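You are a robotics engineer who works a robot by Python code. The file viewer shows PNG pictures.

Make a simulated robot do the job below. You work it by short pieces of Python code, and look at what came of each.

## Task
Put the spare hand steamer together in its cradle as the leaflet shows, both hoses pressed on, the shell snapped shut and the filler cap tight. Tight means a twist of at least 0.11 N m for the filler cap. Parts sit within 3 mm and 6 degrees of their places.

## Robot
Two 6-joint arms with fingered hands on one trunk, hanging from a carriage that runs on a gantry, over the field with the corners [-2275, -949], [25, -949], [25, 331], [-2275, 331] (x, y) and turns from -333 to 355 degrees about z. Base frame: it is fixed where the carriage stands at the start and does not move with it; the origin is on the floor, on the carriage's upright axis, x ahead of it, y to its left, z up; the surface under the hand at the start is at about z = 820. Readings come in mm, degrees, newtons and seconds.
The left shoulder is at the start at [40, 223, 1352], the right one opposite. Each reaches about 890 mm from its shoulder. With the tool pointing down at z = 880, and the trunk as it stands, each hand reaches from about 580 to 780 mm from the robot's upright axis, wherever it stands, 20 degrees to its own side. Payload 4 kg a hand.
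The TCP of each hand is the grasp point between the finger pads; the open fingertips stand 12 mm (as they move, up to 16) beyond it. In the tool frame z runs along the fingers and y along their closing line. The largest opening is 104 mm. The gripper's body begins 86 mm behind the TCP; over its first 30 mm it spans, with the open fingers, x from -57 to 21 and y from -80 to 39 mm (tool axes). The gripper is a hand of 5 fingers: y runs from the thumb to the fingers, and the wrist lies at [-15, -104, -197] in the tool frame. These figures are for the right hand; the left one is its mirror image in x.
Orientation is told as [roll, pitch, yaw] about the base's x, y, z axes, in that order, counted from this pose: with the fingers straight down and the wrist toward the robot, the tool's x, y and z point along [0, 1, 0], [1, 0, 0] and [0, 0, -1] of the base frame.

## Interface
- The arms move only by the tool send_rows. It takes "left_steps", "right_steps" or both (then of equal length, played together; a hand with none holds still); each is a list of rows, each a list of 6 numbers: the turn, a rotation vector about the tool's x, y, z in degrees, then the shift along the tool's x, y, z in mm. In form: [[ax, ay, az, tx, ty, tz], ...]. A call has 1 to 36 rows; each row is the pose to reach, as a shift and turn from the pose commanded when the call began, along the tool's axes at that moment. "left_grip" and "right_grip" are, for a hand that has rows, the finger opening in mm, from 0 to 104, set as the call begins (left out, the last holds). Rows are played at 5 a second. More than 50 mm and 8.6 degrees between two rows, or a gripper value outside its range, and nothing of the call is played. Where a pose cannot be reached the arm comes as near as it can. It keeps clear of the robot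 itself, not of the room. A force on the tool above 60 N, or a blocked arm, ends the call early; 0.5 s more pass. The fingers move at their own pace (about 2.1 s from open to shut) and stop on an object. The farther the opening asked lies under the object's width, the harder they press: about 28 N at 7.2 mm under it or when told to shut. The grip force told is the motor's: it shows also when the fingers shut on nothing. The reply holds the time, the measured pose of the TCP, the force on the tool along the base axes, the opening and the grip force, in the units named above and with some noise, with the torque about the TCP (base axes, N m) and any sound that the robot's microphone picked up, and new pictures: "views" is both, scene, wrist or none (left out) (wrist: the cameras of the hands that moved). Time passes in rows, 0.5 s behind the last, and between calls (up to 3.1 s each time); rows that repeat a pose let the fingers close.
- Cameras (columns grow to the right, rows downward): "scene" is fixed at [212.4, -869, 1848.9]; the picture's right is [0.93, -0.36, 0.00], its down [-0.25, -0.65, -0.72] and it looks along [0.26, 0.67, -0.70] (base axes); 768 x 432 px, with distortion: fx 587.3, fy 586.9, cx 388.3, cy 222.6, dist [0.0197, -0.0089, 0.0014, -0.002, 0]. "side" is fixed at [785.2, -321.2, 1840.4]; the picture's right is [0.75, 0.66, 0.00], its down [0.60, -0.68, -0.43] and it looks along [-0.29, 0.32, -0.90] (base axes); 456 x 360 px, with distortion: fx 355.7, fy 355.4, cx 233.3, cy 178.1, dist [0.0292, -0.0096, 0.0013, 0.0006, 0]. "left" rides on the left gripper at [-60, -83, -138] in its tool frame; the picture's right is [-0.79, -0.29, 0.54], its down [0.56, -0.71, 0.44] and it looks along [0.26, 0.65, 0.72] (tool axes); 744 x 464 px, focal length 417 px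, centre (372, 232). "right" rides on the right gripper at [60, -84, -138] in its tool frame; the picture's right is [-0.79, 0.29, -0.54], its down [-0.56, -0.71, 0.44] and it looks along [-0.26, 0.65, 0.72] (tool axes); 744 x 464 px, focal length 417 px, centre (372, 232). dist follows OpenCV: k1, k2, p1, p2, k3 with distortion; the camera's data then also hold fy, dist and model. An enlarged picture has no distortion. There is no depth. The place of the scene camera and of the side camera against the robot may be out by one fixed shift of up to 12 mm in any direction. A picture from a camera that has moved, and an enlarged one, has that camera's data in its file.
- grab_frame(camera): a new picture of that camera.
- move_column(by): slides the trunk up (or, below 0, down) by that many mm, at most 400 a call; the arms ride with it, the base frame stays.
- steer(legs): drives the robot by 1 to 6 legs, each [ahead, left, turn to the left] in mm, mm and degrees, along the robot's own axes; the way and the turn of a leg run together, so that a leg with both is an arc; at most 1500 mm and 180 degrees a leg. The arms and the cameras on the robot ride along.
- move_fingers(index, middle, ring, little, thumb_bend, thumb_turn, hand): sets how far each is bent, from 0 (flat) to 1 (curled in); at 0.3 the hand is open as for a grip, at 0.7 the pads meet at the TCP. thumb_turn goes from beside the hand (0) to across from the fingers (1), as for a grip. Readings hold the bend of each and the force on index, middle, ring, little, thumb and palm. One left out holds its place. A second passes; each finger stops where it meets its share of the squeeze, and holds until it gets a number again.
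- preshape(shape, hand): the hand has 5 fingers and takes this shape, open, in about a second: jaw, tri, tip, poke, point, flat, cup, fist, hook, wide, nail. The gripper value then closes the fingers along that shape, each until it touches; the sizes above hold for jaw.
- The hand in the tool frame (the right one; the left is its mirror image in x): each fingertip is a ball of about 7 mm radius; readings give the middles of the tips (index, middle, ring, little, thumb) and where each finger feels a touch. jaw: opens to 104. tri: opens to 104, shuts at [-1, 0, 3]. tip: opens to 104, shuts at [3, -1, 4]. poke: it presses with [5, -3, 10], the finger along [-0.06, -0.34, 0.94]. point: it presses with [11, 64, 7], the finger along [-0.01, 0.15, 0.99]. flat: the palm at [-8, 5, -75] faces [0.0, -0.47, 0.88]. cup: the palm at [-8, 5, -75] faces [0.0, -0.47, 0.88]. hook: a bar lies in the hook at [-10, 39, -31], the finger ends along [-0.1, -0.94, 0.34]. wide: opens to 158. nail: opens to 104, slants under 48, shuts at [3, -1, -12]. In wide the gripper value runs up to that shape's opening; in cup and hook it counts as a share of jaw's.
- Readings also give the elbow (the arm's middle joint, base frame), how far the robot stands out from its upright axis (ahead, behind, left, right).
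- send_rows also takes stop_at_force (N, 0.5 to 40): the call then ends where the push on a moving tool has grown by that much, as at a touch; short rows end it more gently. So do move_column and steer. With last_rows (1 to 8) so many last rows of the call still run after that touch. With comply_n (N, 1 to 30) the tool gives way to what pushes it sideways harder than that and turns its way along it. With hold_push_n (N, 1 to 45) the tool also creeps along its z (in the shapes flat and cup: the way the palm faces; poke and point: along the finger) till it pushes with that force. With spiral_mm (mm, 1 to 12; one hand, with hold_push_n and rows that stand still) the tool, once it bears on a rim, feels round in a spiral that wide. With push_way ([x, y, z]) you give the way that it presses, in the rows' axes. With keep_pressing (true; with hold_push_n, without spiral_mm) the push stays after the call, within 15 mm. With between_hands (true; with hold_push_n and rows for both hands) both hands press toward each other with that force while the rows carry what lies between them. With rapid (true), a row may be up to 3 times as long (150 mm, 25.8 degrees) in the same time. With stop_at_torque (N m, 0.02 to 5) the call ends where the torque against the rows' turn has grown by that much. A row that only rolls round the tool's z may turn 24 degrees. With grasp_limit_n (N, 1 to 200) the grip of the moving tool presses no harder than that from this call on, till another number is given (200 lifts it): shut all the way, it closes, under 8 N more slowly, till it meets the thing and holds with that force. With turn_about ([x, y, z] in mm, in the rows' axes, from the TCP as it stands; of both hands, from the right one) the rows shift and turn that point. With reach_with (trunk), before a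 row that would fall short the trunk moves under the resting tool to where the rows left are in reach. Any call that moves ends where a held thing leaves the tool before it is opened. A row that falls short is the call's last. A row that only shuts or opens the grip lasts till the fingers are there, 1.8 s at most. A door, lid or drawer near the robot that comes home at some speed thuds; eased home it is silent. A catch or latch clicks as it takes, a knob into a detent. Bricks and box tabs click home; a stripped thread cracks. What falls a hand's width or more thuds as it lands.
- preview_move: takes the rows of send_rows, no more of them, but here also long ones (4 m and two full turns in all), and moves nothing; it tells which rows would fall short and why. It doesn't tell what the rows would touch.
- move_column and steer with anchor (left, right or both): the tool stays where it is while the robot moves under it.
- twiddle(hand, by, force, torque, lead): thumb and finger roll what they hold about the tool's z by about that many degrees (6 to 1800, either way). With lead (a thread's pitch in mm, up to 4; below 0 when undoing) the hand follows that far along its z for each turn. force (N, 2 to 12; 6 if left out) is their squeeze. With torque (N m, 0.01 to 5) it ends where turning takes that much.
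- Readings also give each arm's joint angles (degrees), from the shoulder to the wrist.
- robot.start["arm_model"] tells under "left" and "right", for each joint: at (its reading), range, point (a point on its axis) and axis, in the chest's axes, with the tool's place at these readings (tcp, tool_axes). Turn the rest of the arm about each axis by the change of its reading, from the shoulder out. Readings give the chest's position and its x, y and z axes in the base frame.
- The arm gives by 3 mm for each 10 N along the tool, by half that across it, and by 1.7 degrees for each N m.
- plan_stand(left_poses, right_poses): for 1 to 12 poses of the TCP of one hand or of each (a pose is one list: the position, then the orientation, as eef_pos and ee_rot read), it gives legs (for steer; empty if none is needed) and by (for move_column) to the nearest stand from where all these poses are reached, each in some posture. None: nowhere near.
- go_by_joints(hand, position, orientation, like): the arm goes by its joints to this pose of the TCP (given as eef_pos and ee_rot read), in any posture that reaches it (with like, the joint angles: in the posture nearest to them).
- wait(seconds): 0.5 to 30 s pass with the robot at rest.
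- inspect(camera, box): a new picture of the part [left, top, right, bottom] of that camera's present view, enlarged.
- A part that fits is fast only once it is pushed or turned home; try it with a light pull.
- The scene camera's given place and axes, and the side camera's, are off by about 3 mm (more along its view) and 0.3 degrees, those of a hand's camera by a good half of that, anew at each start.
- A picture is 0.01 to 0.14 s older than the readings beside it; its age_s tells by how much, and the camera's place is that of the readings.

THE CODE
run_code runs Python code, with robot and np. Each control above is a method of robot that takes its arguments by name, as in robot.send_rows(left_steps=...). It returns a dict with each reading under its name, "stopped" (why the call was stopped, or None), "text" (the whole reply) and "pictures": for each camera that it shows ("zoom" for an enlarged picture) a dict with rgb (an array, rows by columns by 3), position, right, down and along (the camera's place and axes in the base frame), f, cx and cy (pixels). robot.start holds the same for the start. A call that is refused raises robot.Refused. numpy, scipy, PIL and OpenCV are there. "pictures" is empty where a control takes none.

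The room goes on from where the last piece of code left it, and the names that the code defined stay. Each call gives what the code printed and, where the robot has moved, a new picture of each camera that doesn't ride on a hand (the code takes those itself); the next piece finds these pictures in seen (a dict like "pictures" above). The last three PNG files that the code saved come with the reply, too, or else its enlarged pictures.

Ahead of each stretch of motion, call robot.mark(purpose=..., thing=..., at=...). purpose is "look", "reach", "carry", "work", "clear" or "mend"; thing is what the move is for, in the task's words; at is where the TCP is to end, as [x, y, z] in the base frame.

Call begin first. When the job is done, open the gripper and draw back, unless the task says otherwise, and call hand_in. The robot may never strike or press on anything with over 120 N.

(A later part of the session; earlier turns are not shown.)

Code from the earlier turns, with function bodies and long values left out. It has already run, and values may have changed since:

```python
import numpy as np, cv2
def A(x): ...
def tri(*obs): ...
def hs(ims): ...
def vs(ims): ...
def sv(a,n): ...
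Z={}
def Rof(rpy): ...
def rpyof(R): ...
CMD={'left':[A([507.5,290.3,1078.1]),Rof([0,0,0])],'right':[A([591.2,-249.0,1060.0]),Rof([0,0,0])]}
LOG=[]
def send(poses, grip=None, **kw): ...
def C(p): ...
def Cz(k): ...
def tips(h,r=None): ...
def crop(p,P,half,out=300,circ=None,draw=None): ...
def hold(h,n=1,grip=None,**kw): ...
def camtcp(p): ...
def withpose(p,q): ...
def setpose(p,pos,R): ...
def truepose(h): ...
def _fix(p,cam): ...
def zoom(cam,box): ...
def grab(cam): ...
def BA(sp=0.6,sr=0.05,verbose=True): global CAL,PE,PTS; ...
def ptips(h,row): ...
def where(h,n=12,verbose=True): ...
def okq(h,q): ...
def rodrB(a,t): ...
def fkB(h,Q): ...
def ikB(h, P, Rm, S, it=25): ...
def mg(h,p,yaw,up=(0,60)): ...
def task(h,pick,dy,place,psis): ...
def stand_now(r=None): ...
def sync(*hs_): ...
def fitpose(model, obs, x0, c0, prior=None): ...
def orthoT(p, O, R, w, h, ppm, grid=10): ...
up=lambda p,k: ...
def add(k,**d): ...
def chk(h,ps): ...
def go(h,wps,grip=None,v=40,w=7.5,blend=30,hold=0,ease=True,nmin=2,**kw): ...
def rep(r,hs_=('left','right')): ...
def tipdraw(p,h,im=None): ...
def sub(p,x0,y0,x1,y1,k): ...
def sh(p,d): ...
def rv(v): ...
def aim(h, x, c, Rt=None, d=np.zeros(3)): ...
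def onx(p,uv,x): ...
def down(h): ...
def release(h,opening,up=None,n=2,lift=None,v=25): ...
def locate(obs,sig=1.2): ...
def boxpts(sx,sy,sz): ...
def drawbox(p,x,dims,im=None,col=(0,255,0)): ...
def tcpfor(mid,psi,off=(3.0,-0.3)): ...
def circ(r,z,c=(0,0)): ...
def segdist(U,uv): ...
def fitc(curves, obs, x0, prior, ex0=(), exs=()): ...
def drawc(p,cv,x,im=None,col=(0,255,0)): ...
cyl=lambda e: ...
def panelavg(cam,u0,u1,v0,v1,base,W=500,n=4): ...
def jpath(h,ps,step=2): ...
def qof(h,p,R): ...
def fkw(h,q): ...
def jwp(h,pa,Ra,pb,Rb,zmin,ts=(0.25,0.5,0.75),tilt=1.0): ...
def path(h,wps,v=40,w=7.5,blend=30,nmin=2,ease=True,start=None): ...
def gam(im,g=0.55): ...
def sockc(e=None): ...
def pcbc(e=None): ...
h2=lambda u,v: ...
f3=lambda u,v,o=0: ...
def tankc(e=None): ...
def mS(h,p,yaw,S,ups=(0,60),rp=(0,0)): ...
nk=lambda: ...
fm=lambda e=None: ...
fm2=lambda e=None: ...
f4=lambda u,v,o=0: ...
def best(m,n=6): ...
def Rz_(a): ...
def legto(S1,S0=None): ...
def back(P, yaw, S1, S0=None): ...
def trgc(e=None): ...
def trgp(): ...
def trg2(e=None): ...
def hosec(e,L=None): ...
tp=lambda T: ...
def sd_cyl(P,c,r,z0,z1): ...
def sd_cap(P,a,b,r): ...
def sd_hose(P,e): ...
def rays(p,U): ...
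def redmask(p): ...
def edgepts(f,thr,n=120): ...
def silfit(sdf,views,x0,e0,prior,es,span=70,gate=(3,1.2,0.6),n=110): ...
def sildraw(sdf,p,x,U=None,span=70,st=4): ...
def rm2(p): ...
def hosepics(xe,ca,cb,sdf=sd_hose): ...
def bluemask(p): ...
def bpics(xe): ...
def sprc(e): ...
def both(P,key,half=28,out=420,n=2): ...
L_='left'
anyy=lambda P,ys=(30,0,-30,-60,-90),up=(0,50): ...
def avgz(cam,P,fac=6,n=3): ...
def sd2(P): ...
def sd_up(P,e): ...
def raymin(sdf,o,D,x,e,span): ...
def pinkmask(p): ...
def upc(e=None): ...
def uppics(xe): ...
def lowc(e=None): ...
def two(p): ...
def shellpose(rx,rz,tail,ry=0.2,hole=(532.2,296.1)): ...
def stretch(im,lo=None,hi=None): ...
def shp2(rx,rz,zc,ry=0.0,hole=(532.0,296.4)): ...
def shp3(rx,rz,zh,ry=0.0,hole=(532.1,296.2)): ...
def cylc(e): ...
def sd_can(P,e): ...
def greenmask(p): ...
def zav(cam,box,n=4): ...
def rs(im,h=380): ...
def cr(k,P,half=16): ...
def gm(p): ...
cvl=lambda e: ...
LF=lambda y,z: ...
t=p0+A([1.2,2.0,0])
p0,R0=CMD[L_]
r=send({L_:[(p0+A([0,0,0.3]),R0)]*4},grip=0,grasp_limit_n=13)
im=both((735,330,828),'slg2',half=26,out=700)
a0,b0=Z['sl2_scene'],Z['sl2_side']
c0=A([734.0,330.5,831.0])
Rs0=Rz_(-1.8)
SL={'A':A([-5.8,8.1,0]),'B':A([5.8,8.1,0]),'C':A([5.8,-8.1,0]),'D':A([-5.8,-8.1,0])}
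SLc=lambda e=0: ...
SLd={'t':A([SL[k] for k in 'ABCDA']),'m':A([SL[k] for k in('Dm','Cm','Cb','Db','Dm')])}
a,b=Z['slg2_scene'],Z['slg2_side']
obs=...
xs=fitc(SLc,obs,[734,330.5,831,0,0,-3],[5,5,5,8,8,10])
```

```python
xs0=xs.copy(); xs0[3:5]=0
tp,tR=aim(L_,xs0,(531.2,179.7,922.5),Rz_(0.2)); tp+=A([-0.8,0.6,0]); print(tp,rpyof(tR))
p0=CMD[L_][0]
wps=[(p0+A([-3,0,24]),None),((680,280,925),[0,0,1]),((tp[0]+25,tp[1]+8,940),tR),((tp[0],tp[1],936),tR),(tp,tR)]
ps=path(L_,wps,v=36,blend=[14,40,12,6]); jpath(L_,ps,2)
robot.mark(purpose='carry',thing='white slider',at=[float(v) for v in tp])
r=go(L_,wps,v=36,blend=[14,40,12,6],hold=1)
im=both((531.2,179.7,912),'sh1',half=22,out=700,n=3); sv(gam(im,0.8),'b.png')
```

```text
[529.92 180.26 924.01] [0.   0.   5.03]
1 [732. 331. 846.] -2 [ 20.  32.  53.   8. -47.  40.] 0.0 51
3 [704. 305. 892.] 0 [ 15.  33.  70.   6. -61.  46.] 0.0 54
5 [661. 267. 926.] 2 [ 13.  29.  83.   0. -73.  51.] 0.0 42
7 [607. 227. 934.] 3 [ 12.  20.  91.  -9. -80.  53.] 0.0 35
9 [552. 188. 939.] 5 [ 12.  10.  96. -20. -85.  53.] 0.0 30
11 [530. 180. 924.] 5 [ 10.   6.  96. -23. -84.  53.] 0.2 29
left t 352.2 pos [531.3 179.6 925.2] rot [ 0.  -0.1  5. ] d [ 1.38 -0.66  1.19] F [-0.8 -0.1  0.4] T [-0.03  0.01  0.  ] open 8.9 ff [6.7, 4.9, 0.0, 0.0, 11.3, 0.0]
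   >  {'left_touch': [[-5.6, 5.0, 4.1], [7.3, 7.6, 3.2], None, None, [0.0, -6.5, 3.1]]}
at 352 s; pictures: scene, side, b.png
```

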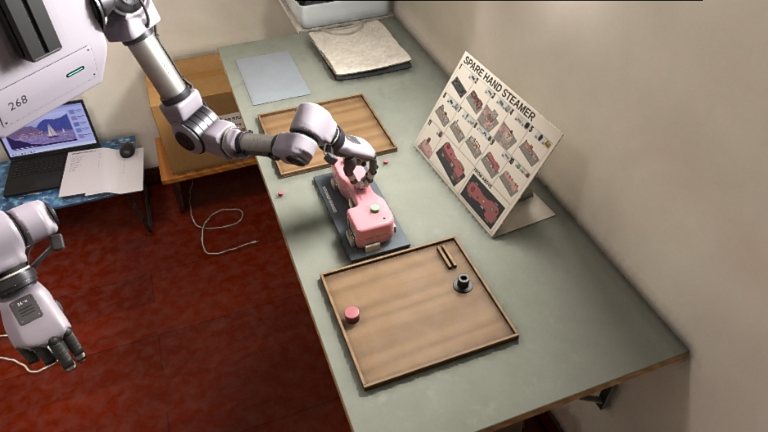

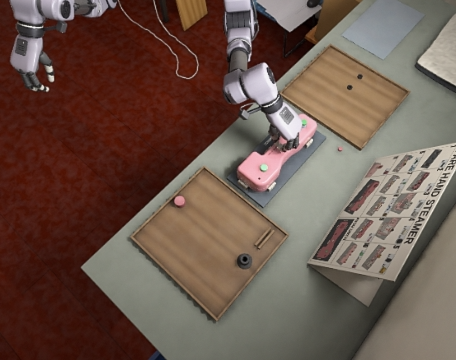

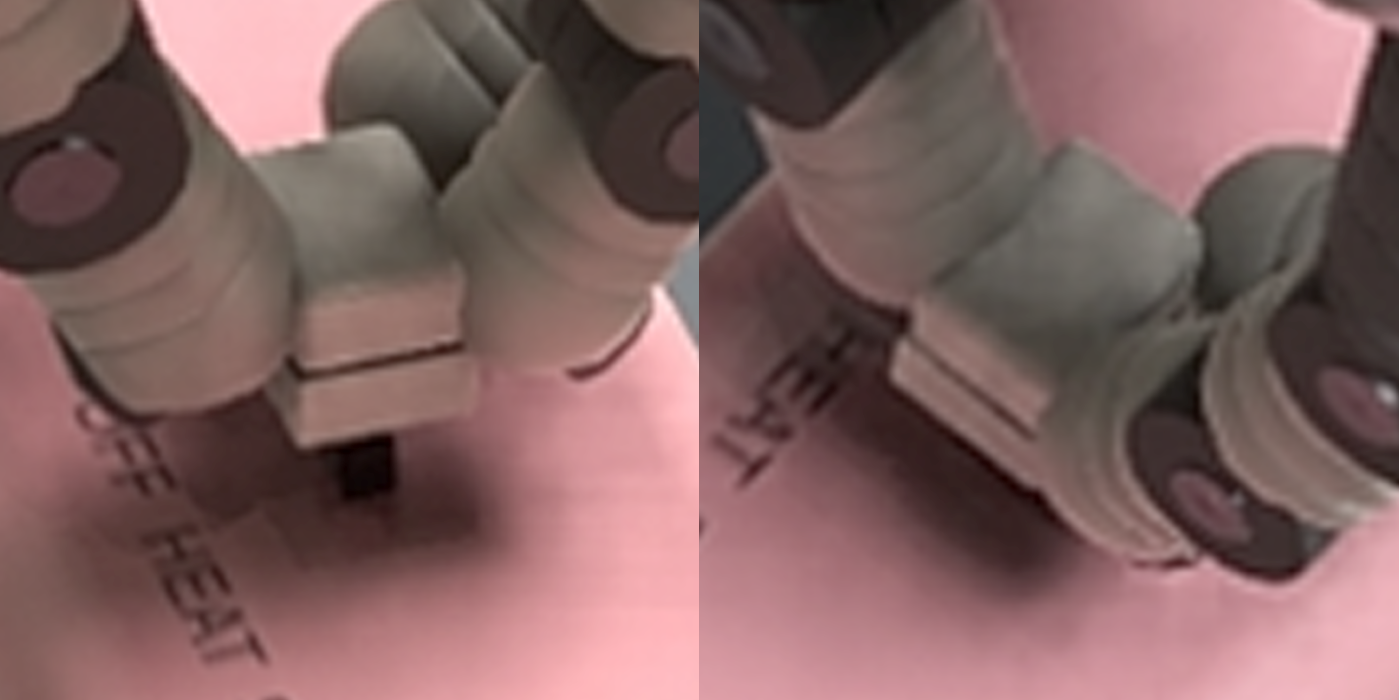

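```python
SL['Db']=A([-5.8,-7.7,-11.1]); SL['Cb']=A([5.8,-7.7,-11.1]); SL['Dm']=A([-5.8,-7.7,-5.8]); SL['Cm']=A([5.8,-7.7,-5.8])
SLd={'t':A([SL[k] for k in 'ABCDA']),'m':A([SL[k] for k in('Dm','Cm','Cb','Db','Dm')])}
a,b=Z['sh1_scene'],Z['sh1_side']
SLe=lambda e=0:dict(SL,AB=A([SL['A'],SL['B']]),BC=A([SL['B'],SL['C']]),bot=A([SL['Db'],SL['Cb']]))
obs=[(a,'Db',[(298,446)]),(a,'Cb',[(476,409)]),(a,'Dm',[(298,381)]),(a,'Cm',[(473,347)]),(a,'AB',[(260,153),(375,124)]),(a,'BC',[(418,165),(436,200)]),
     (b,'AB',[(395,152),(480,213)]),(b,'A',[(372,134)]),(b,'Dm',[(198,342)]),(b,'Db',[(191,379)]),(b,'bot',[(260,436),(330,486)])]
xs1=fitc(SLe,obs,[531.2,179.7,922.5,0,0,0],[5,5,5,8,8,10])
print('bottom centre',xs1[:3]+rv(xs1[3:6])@A([0,0,-11.1]))
stub={'t':A([[-1.7,2.5,0],[1.7,2.5,0],[1.7,-2.5,0],[-1.7,-2.5,0],[-1.7,2.5,0]]),'f':A([[-1.7,-2.5,0],[-1.7,-2.5,-4.8],[1.7,-2.5,-4.8],[1.7,-2.5,0]])}
xst=A([531.2,179.7,906.3,0,0,0])
sv(vs([hs([drawc(p,stub,xst,drawc(p,SLd,xs1,gam(p['rgb'],0.7).astype('uint8').copy()),(255,255,0)) for p in(a,b)])[:,:1398],
  hs([cv2.resize(drawc(Z['g_stub_'+c],stub,xst),(699,699)) for c in('scene','side')])]),'a.png')
```

```text
fit [531.15 178.57 923.63   0.17   0.8   -1.14] res [0.2, 0.3, 0.1, 0.1, 0.1, 0.3, 0.2, -0.0, -0.1, 0.1, -0.1, -0.0, -0.3, -0.0, -0.0, -0.3, 0.0, -0.3, -0.2, -0.0, -0.1, 0.1]
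bottom centre [531.   178.61 912.53]
at 352 s; pictures: a.png
```

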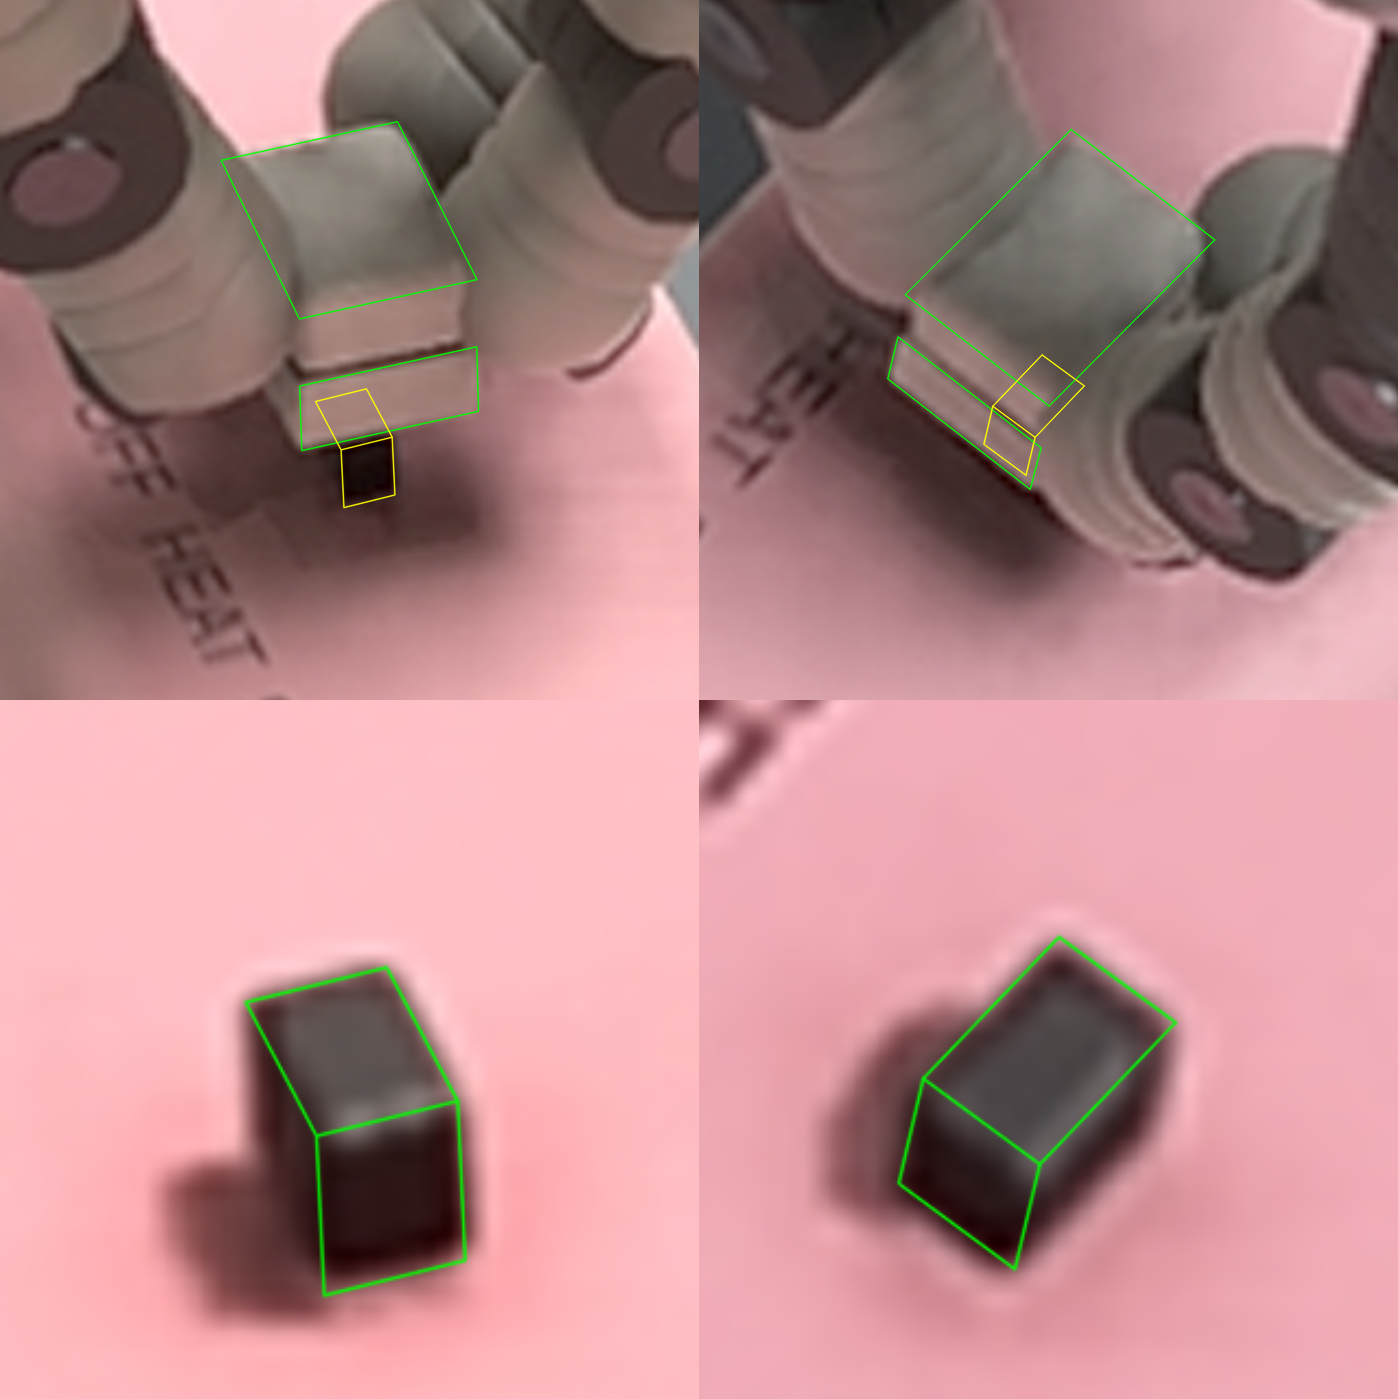

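```python
x_=xs1.copy(); x_[3:5]=0
tp,tR=aim(L_,x_,(531.45,179.7,xs1[2]),Rz_(0.2)); print(tp-CMD[L_][0])
robot.mark(purpose='work',thing='white slider',at=[float(tp[0]),float(tp[1]),913.0])
ps=[(tp+A([0,0,-d]),tR) for d in (1.5,3.5,5.2,6.6,8.0,9.4,10.8,12.2,13.4)]
r=send({L_:ps+[ps[-1]]},stop_at_force=6)
im=both((531.2,179.7,908),'sh2',half=22,out=700,n=3); sv(gam(im,0.7),'b.png'); print(CMD[L_][0])
```

```text
[0.26 1.1  0.  ]
left t 354.3 pos [530.9 180.7 918.4] rot [0.  0.  6.5] d [-0.08  0.01  0.72] F [-0.5  0.1  2.4] T [ 0.03 -0.03 -0.01] open 8.9 ff [7.1, 5.3, 0.0, 0.0, 12.5, 0.0]
   > stopped in row 8 (left hand): the force on the tool changed by as much as was asked; the commanded pose now lies on the row's line, as far along as the tool got {'left_touch': [[-6.2, 5.6, 3.8], [6.4, 6.2, 3.5], None, None, [0.3, -5.5, 3.0]]}
[530.98 180.69 917.68]
at 354 s; pictures: scene, side, b.png
```

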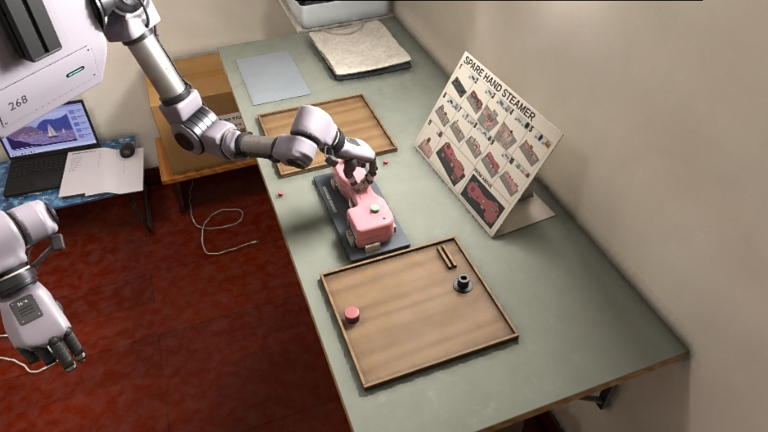

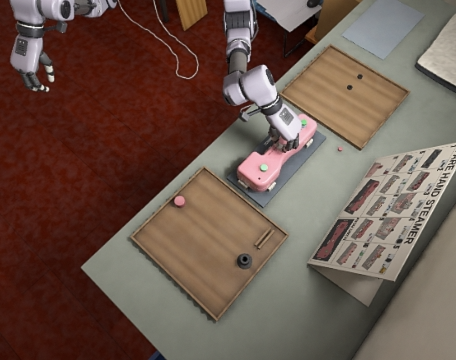

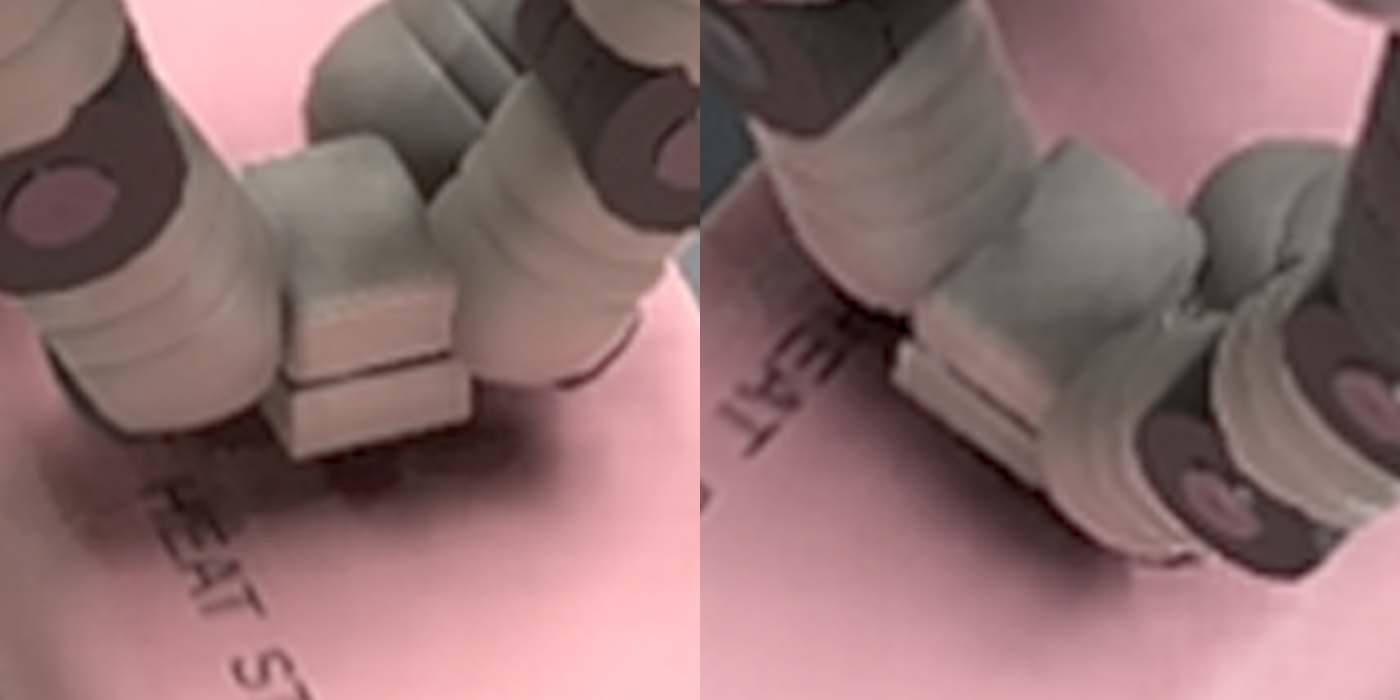

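```python
a,b=Z['sh2_scene'],Z['sh2_side']
obs=[(a,'Db',[(293,461)]),(a,'Cb',[(472,419)]),(a,'Dm',[(291,395)]),(a,'Cm',[(469,357)]),(a,'AB',[(250,166),(362,136)]),(a,'BC',[(408,172),(426,206)]),
     (b,'AB',[(398,150),(482,212)]),(b,'A',[(375,134)]),(b,'Dm',[(200,342)]),(b,'Db',[(192,380)]),(b,'bot',[(260,434),(335,487)])]
xs2=fitc(SLe,obs,[531.2,179.7,917.5,0,0,0],[5,5,5,8,8,10])
print('bottom centre',xs2[:3]+rv(xs2[3:6])@A([0,0,-11.1]))
sv(hs([drawc(p,stub,xst,drawc(p,SLd,xs2,gam(p['rgb'],0.6).astype('uint8').copy()),(255,255,0)) for p in(a,b)])[:,:1398],'a.png')
# where the stub lies in the upper shell / pcb model
print(LOG[-1][1][:600])
```

```text
fit [530.85 179.5  918.08  -0.1   -0.01  -1.17] res [0.2, 0.0, -0.0, 0.1, 0.1, 0.2, 0.0, -0.1, -0.1, 0.1, -0.0, 0.0, -0.0, 0.0, -0.1, -0.2, 0.1, -0.2, 0.0, 0.0, -0.1, 0.2]
bottom centre [530.85 179.48 906.98]
time_s: 354.3
left_eef_pos: [530.9, 180.7, 918.4]
left_ee_rot: [0.0, 0.0, 6.5]
left_contact_force: [-0.5, 0.1, 2.4]
left_torque: [0.03, -0.03, -0.01]
left_opening: 8.9
left_grasp_force: 12.6
left_shape: tri
left_bend: [0.69, 0.69, 1.0, 1.0, 0.66, 1.0]
left_finger forces: [7.1, 5.3, 0.0, 0.0, 12.5, 0.0]
left_fingertips: [[-5.6, 9.5, 4.3], [11.0, 9.7, 3.3], [26.5, -5.1, -65.0], [43.0, -7.5, -69.8], [-0.5, -11.3, 2.0]]
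left_touch: [[-6.2, 5.6, 3.8], [6.4, 6.2, 3.5], -, -, [0.3, -5.5, 3.0]]
left_joint angles: [9.6, 6.1, 0.0, 95.1, -24.3, -83.5, 54.7]
left_elbow: [190.8, 380.0, 1036.3]
right_eef_po
at 354 s; pictures: a.png
```

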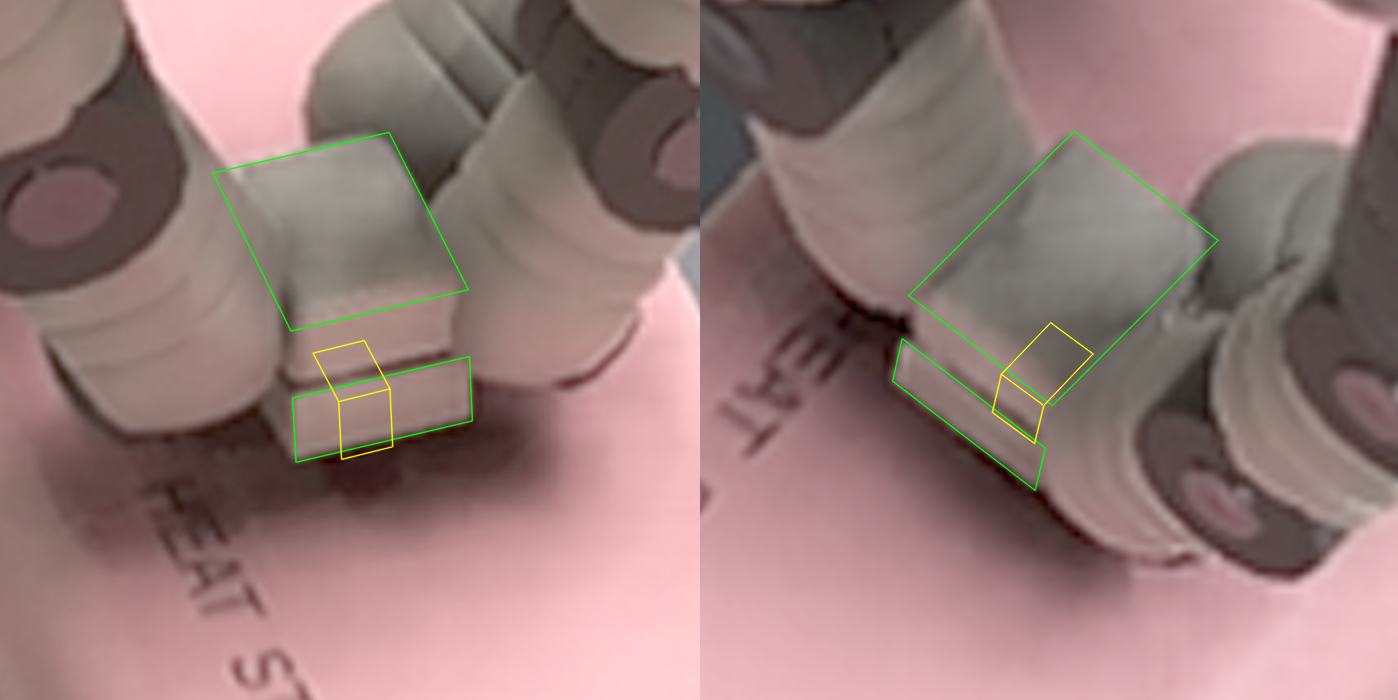

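```python
p0,R0=CMD[L_]; R1=Rz_(1.2)@R0
ps=[(p0+A([0.9,0.45,0])*k,R1) for k in(0.5,1,1,1,1,1)]
r=send({L_:ps},hold_push_n=4)
im=both((531.2,179.7,908),'sh3',half=22,out=700,n=3); sv(gam(im,0.7),'b.png'); print(CMD[L_][0])
```

```text
left t 356.0 pos [531.6 181.3 913.7] rot [0.  0.1 7.7] d [-0.13  0.09  1.02] F [-0.9  0.6  3.4] T [-0.03 -0.02  0.04] open 7.2 ff [8.4, 3.6, 0.0, 0.0, 10.7, 0.1]
   >  {'left_mean force': [-0.27, 0.16, 1.75], 'left_touch': [[-6.7, 6.9, 6.7], [8.1, 6.0, 3.2], None, None, [-1.5, -6.9, 2.9]]}
[531.73 181.21 912.68]
at 356 s; pictures: scene, side, b.png
```

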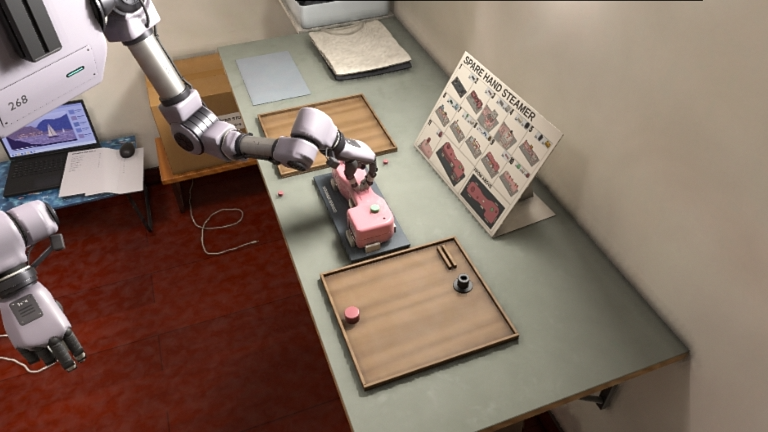

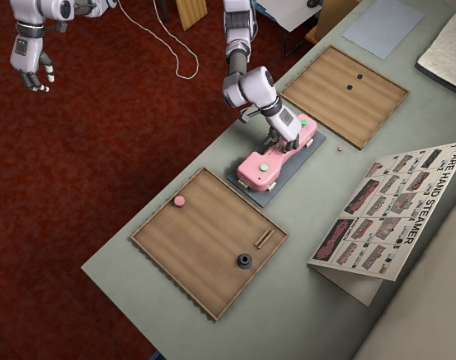

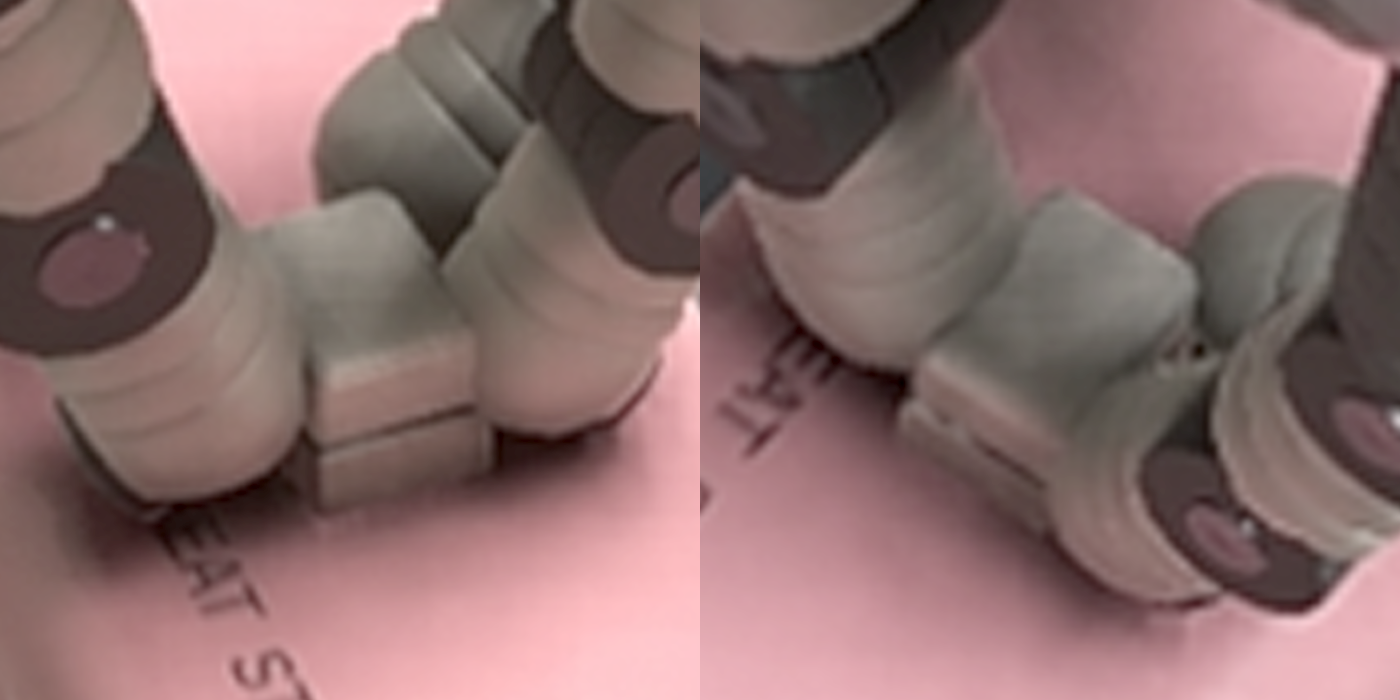

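```python
a,b=Z['sh3_scene'],Z['sh3_side']
obs=[(a,'Db',[(322,512)]),(a,'Cb',[(493,470)]),(a,'Dm',[(320,454)]),(a,'Cm',[(490,412)]),(a,'AB',[(262,226),(365,191)]),(a,'BC',[(415,222),(440,262)]),
     (b,'AB',[(385,201),(472,258)]),(b,'A',[(360,186)]),(b,'Dm',[(204,402)]),(b,'Db',[(196,434)]),(b,'bot',[(265,484),(340,532)])]
xs3=fitc(SLe,obs,[531.2,179.7,913,0,0,0],[5,5,5,8,8,10])
print('bottom centre',xs3[:3]+rv(xs3[3:6])@A([0,0,-11.1]))
sv(hs([drawc(p,stub,xst,drawc(p,SLd,xs3,gam(p['rgb'],0.6).astype('uint8').copy()),(255,255,0)) for p in(a,b)])[:,:1398],'a.png')
```

```text
fit [531.8  178.98 913.46   1.61   1.15   3.48] res [0.0, 0.5, 0.0, 0.1, 0.1, 0.2, 0.2, -0.2, -0.2, 0.2, -0.2, -0.2, -0.3, -0.2, -0.0, -0.5, -0.0, -0.3, -0.1, 0.2, 0.0, 0.2]
bottom centre [531.57 179.29 902.37]
at 356 s; pictures: a.png
```

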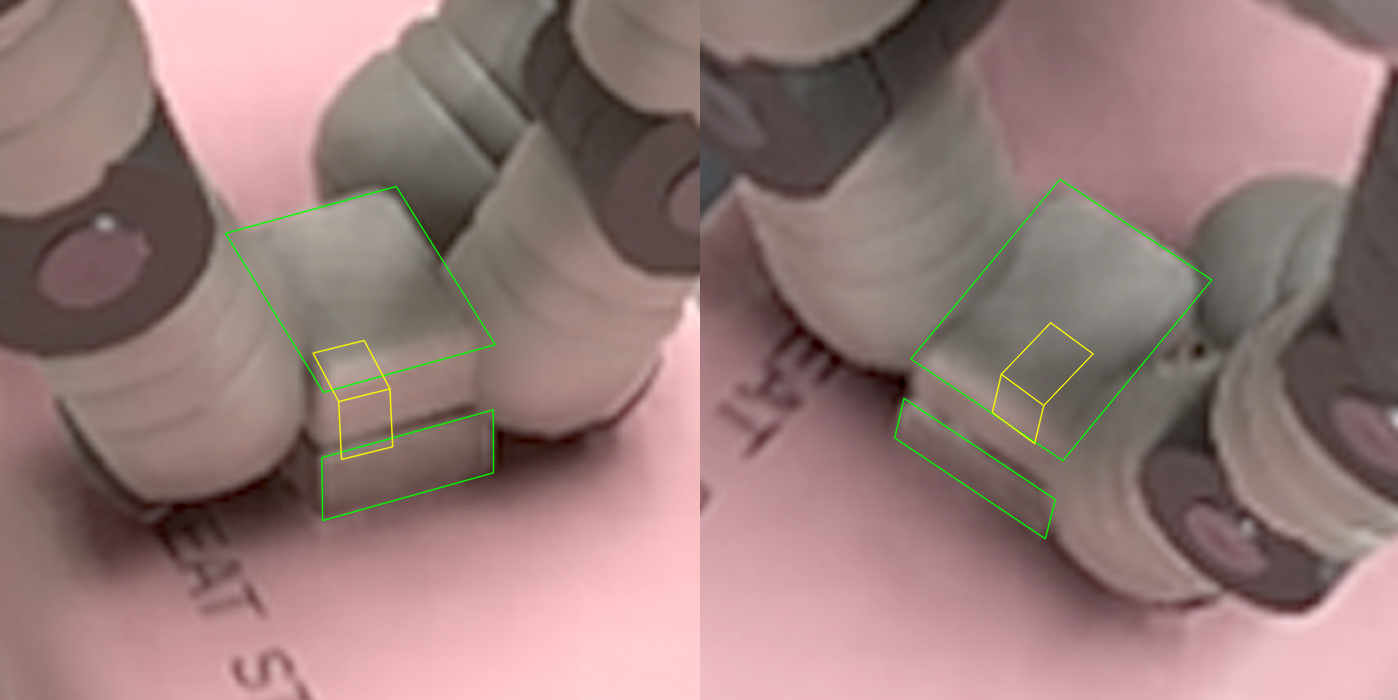

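```python
sync(L_); p0,R0=CMD[L_]; R1=Rz_(-3.0)@R0
ps=[(p0+A([-0.1,0.2,0]),Rz_(-1.5)@R0)]+[(p0+A([-0.2,0.3,0]),R1)]*6
r=send({L_:ps},hold_push_n=10)
im=both((531.2,179.7,908),'sh4',half=22,out=700,n=3); sv(gam(im,0.7),'b.png'); print(CMD[L_][0])
```

```text
where left [530.92 181.57 912.32] [0.02 0.05 7.54] was [531.73 181.21 912.68] read [531.6 181.3 913.7] rms 0.27 tips [[-6.0, 9.9, 4.1], [10.0, 10.0, 3.0], [-1.1, -11.1, 3.0]]
left t 357.5 pos [532.3 181.1 913.8] rot [-0.2 -0.1  4.6] d [-0.23  0.2   3.09] F [-1.5  1.3 10.3] T [-0.04  0.07  0.04] open 8.4 ff [10.8, 4.6, 0.1, 0.0, 18.3, 0.1]
   >  {'left_mean force': [-1.33, 1.27, 9.97], 'left_touch': [[-8.4, 6.9, 6.8], [6.2, 6.2, 3.4], None, None, [-1.7, -8.8, 5.6]]}
[532.53 180.9  910.71]
at 358 s; pictures: scene, side, b.png
```

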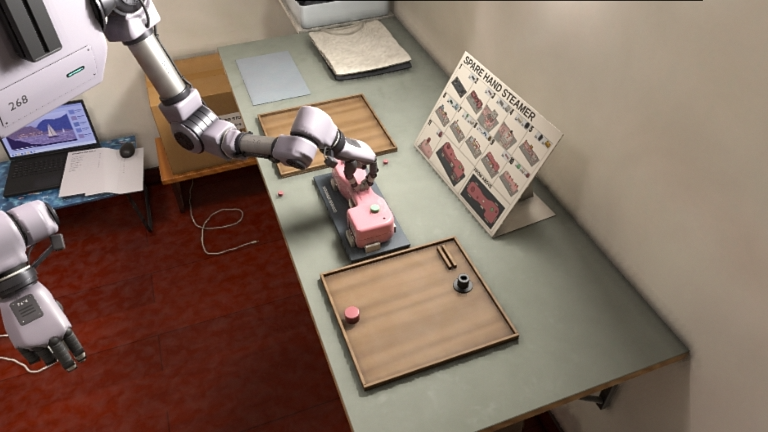

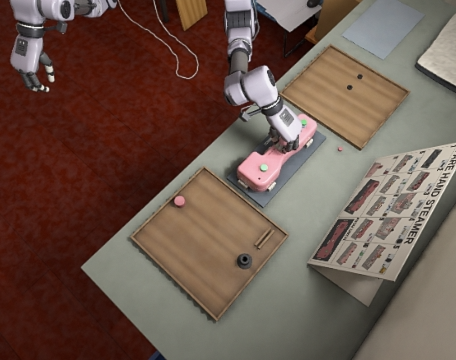

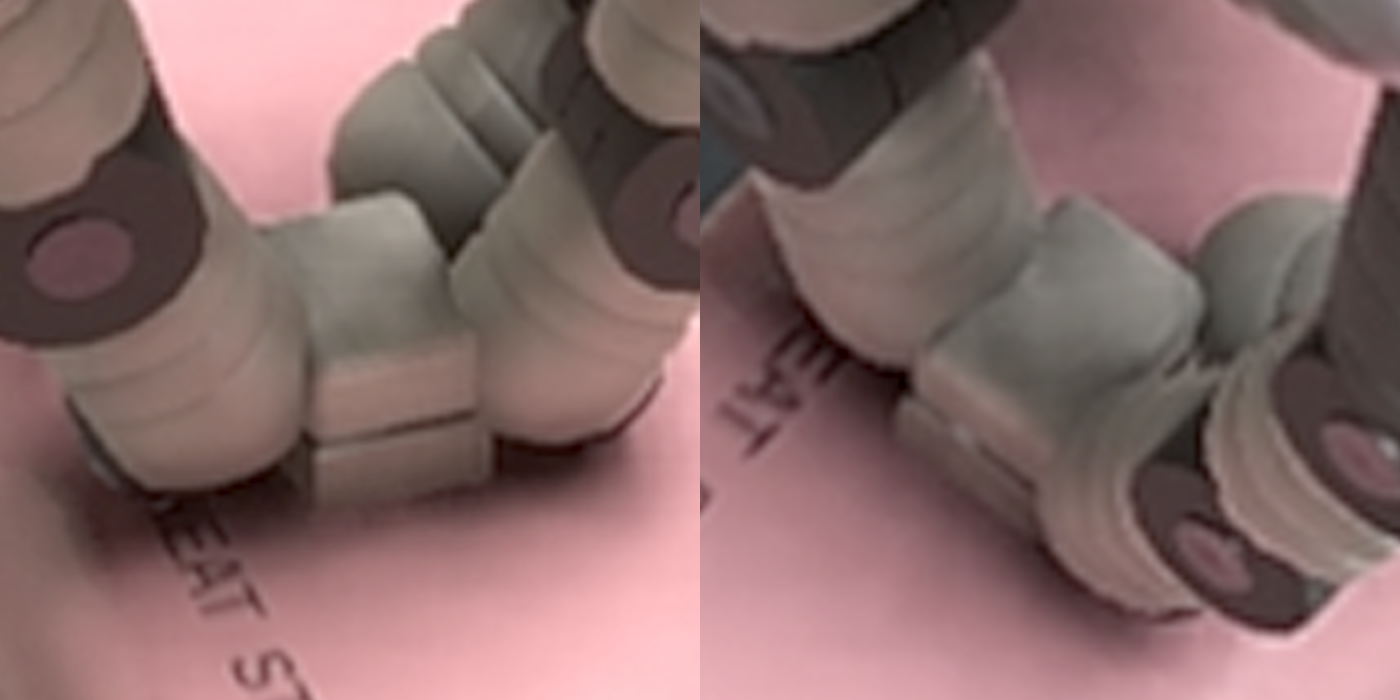

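```python
sync(L_); p0,R0=CMD[L_]; print(p0)
q=p0.copy(); q[2]=913.6
r=send({L_:[(q,R0),(q,R0),(q+A([0,0,4]),R0),(q+A([0,0,10]),R0),(q+A([0,0,14]),R0)]},grip=15)
im=both((531.2,179.7,910),'sh5',half=22,out=700,n=3); sv(gam(im,0.7),'b.png'); print(CMD[L_][0])
```

```text
where left [530.7  181.78 908.81] [0.02 0.03 4.56] was [532.53 180.9  910.71] read [532.3 181.1 913.8] rms 0.28 tips [[-5.9, 9.9, 3.9], [10.2, 9.9, 3.0], [-0.9, -11.9, 2.9]]
[530.7  181.78 908.81]
left t 359.0 pos [531.4 182.7 927.2] rot [-0.1  0.2  4.6] d [ 0.7   0.92 -0.4 ] F [ 0.1  0.  -0.5] T [0.01 0.01 0.  ] open 14.9 ff [0.0, 0.0, 0.0, 0.1, 0.0, 0.1]
[530.7  181.78 927.6 ]
at 359 s; pictures: scene, side, b.png
```

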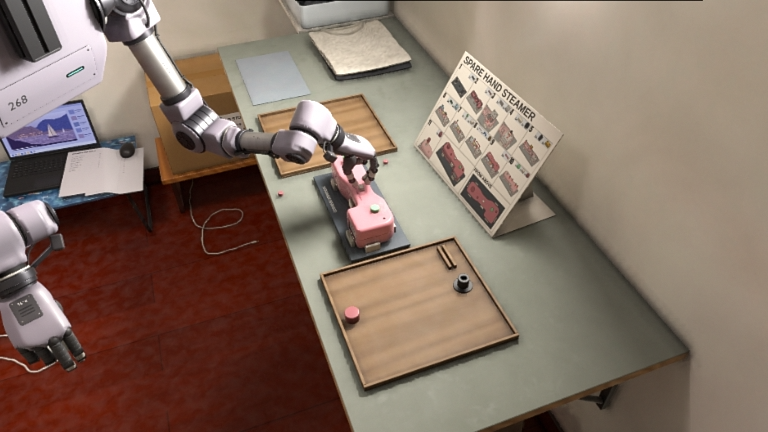

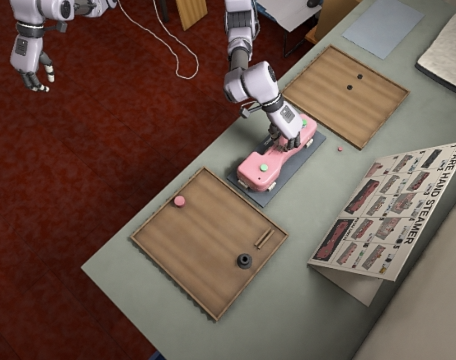

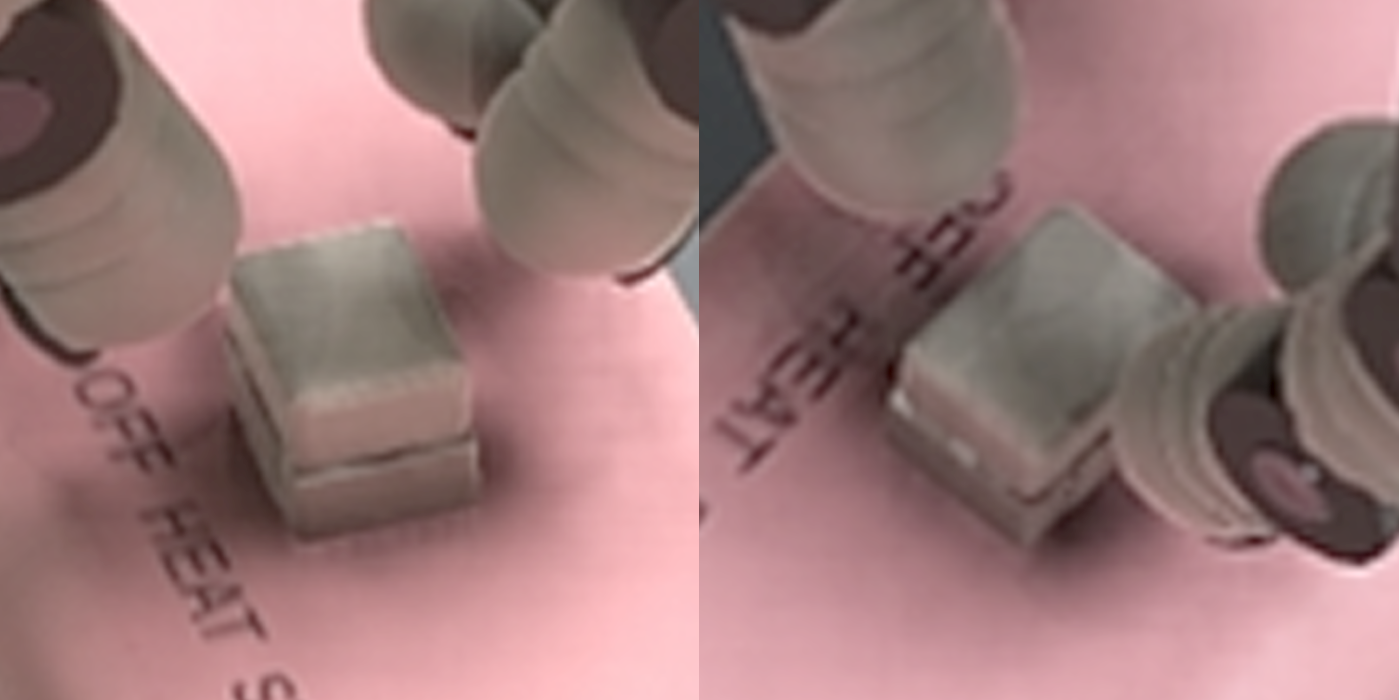

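```python
a,b=Z['sh5_scene'],Z['sh5_side']
obs=[(a,'Db',[(298,543)]),(a,'Cb',[(479,505)]),(a,'Dm',[(296,481)]),(a,'Cm',[(476,438)]),(a,'AB',[(250,253),(380,223)]),(a,'BC',[(420,262),(460,350)]),
     (b,'AB',[(388,215),(490,298)]),(b,'A',[(365,198)]),(b,'Dm',[(194,396)]),(b,'Db',[(186,436)]),(b,'Cb',[(328,548)]),(b,'Cm',[(338,512)])]
xs5=fitc(SLe,obs,[531.2,179.7,913,0,0,0],[5,5,5,8,8,10])
print('bottom centre',xs5[:3]+rv(xs5[3:6])@A([0,0,-11.1]))
for n,(u,v) in {'itip':((585,168),(520,415)),'mtip':((468,22),(665,220)),'ttip':((128,232),(198,92))}.items(): print(n,tri((a,u),(b,v)))
sv(hs([drawc(p,SLd,xs5,gam(p['rgb'],0.6).astype('uint8').copy()) for p in(a,b)])[:,:1398],'a.png')
```

```text
fit [531.21 179.6  912.81  -0.25   0.06  -1.97] res [0.3, 0.2, 0.0, 0.1, 0.2, 0.1, 0.0, 0.3, -0.1, 0.0, -0.0, -0.2, -0.3, -0.5, 0.2, -0.3, -0.0, 0.0, -0.1, 0.2, -0.3, 0.1, -0.2, -0.3]
bottom centre [531.2  179.56 901.71]
itip (array([545.8 , 175.48, 923.91]), [0.1, 0.1])
mtip (array([543.85, 192.74, 923.08]), [0.3, 0.3])
ttip (array([516.88, 179.8 , 924.4 ]), [0.5, 0.5])
at 359 s; pictures: a.png
```

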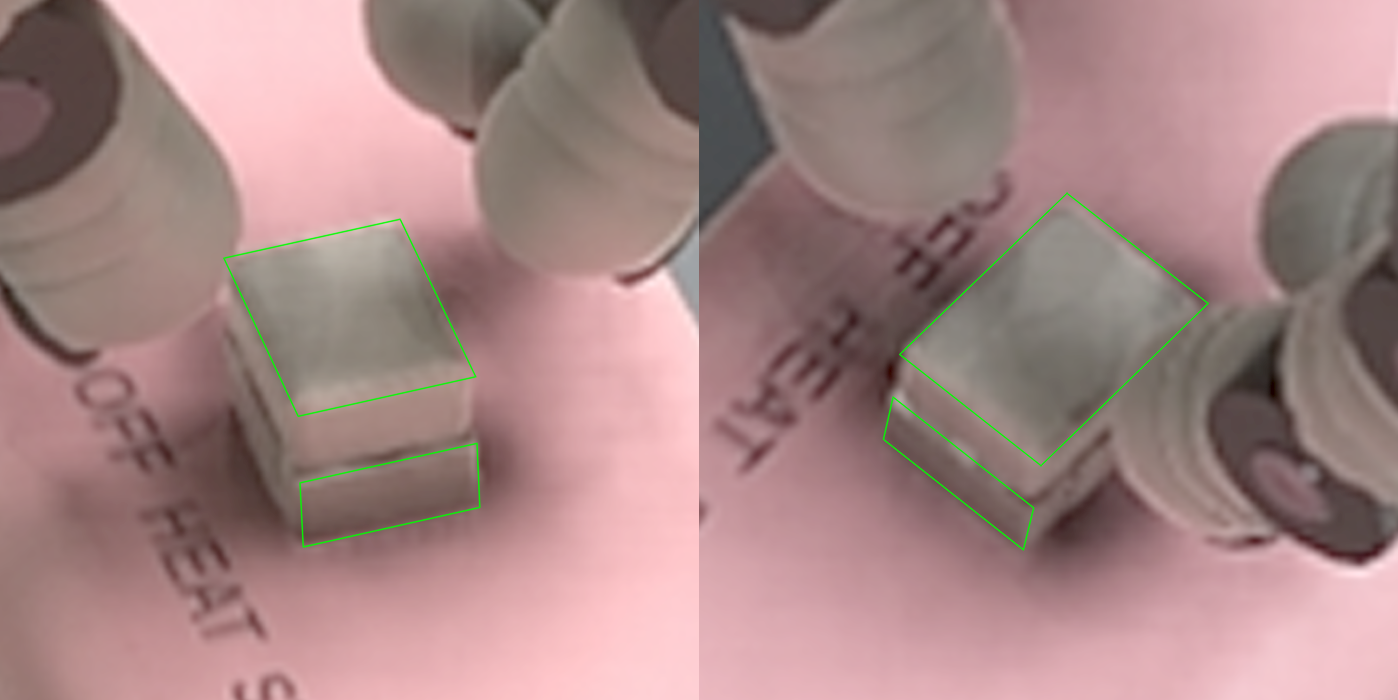

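```python
p0,R0=CMD[L_]; q=p0+A([0.3,-2.2,0]); R1=Rof([0,0,1.0])
robot.mark(purpose='work',thing='white slider',at=[float(q[0]),float(q[1]),922.0])
r=send({L_:[(p0+A([0.15,-1.1,0]),Rof([0,0,2.8])),(q,R1),(q+A([0,0,-1]),R1)]},grip=0,grasp_limit_n=16)
print(r['left_fingertips'])
r=hold(L_,7,hold_push_n=12)
im=both((531.2,179.7,912),'sh6',half=22,out=700,n=3); sv(gam(im,0.7),'b.png'); print(CMD[L_][0],r['left_fingertips'])
```

```text
left t 360.1 pos [531.2 181.1 927.1] rot [0.2 0.2 1.1] d [0.2  1.52 0.5 ] F [-0.4  0.6 -0.1] T [-0.01  0.   -0.02] open 0.0 ff [0.1, 0.0, 0.0, 0.0, 0.0, 0.1]
[[-6.0, 6.2, 2.8], [9.8, 3.8, 2.3], [26.0, -6.2, -55.9], [42.0, -8.8, -63.1], [0.5, -4.3, 3.2]]
left t 361.7 pos [531.8 178.6 925.5] rot [-0.1  0.1  1.2] d [-0.64  0.2   3.69] F [-4.3  1.3 12.3] T [-0.01  0.13 -0.05] open 0.0 ff [0.0, 0.0, 0.0, 0.0, 28.2, 0.1]
   >  {'left_mean force': [-3.32, 1.07, 10.69], 'left_touch': [None, None, None, None, [-0.6, -2.0, 7.0]], 'heard': 'snap'}
[532.44 178.4  921.81] [[-5.7, 4.9, 4.0], [9.9, 0.6, 3.3], [27.2, -4.2, -66.6], [43.6, -6.5, -69.9], [1.5, -2.2, 3.1]]
at 362 s; pictures: scene, side, b.png
```

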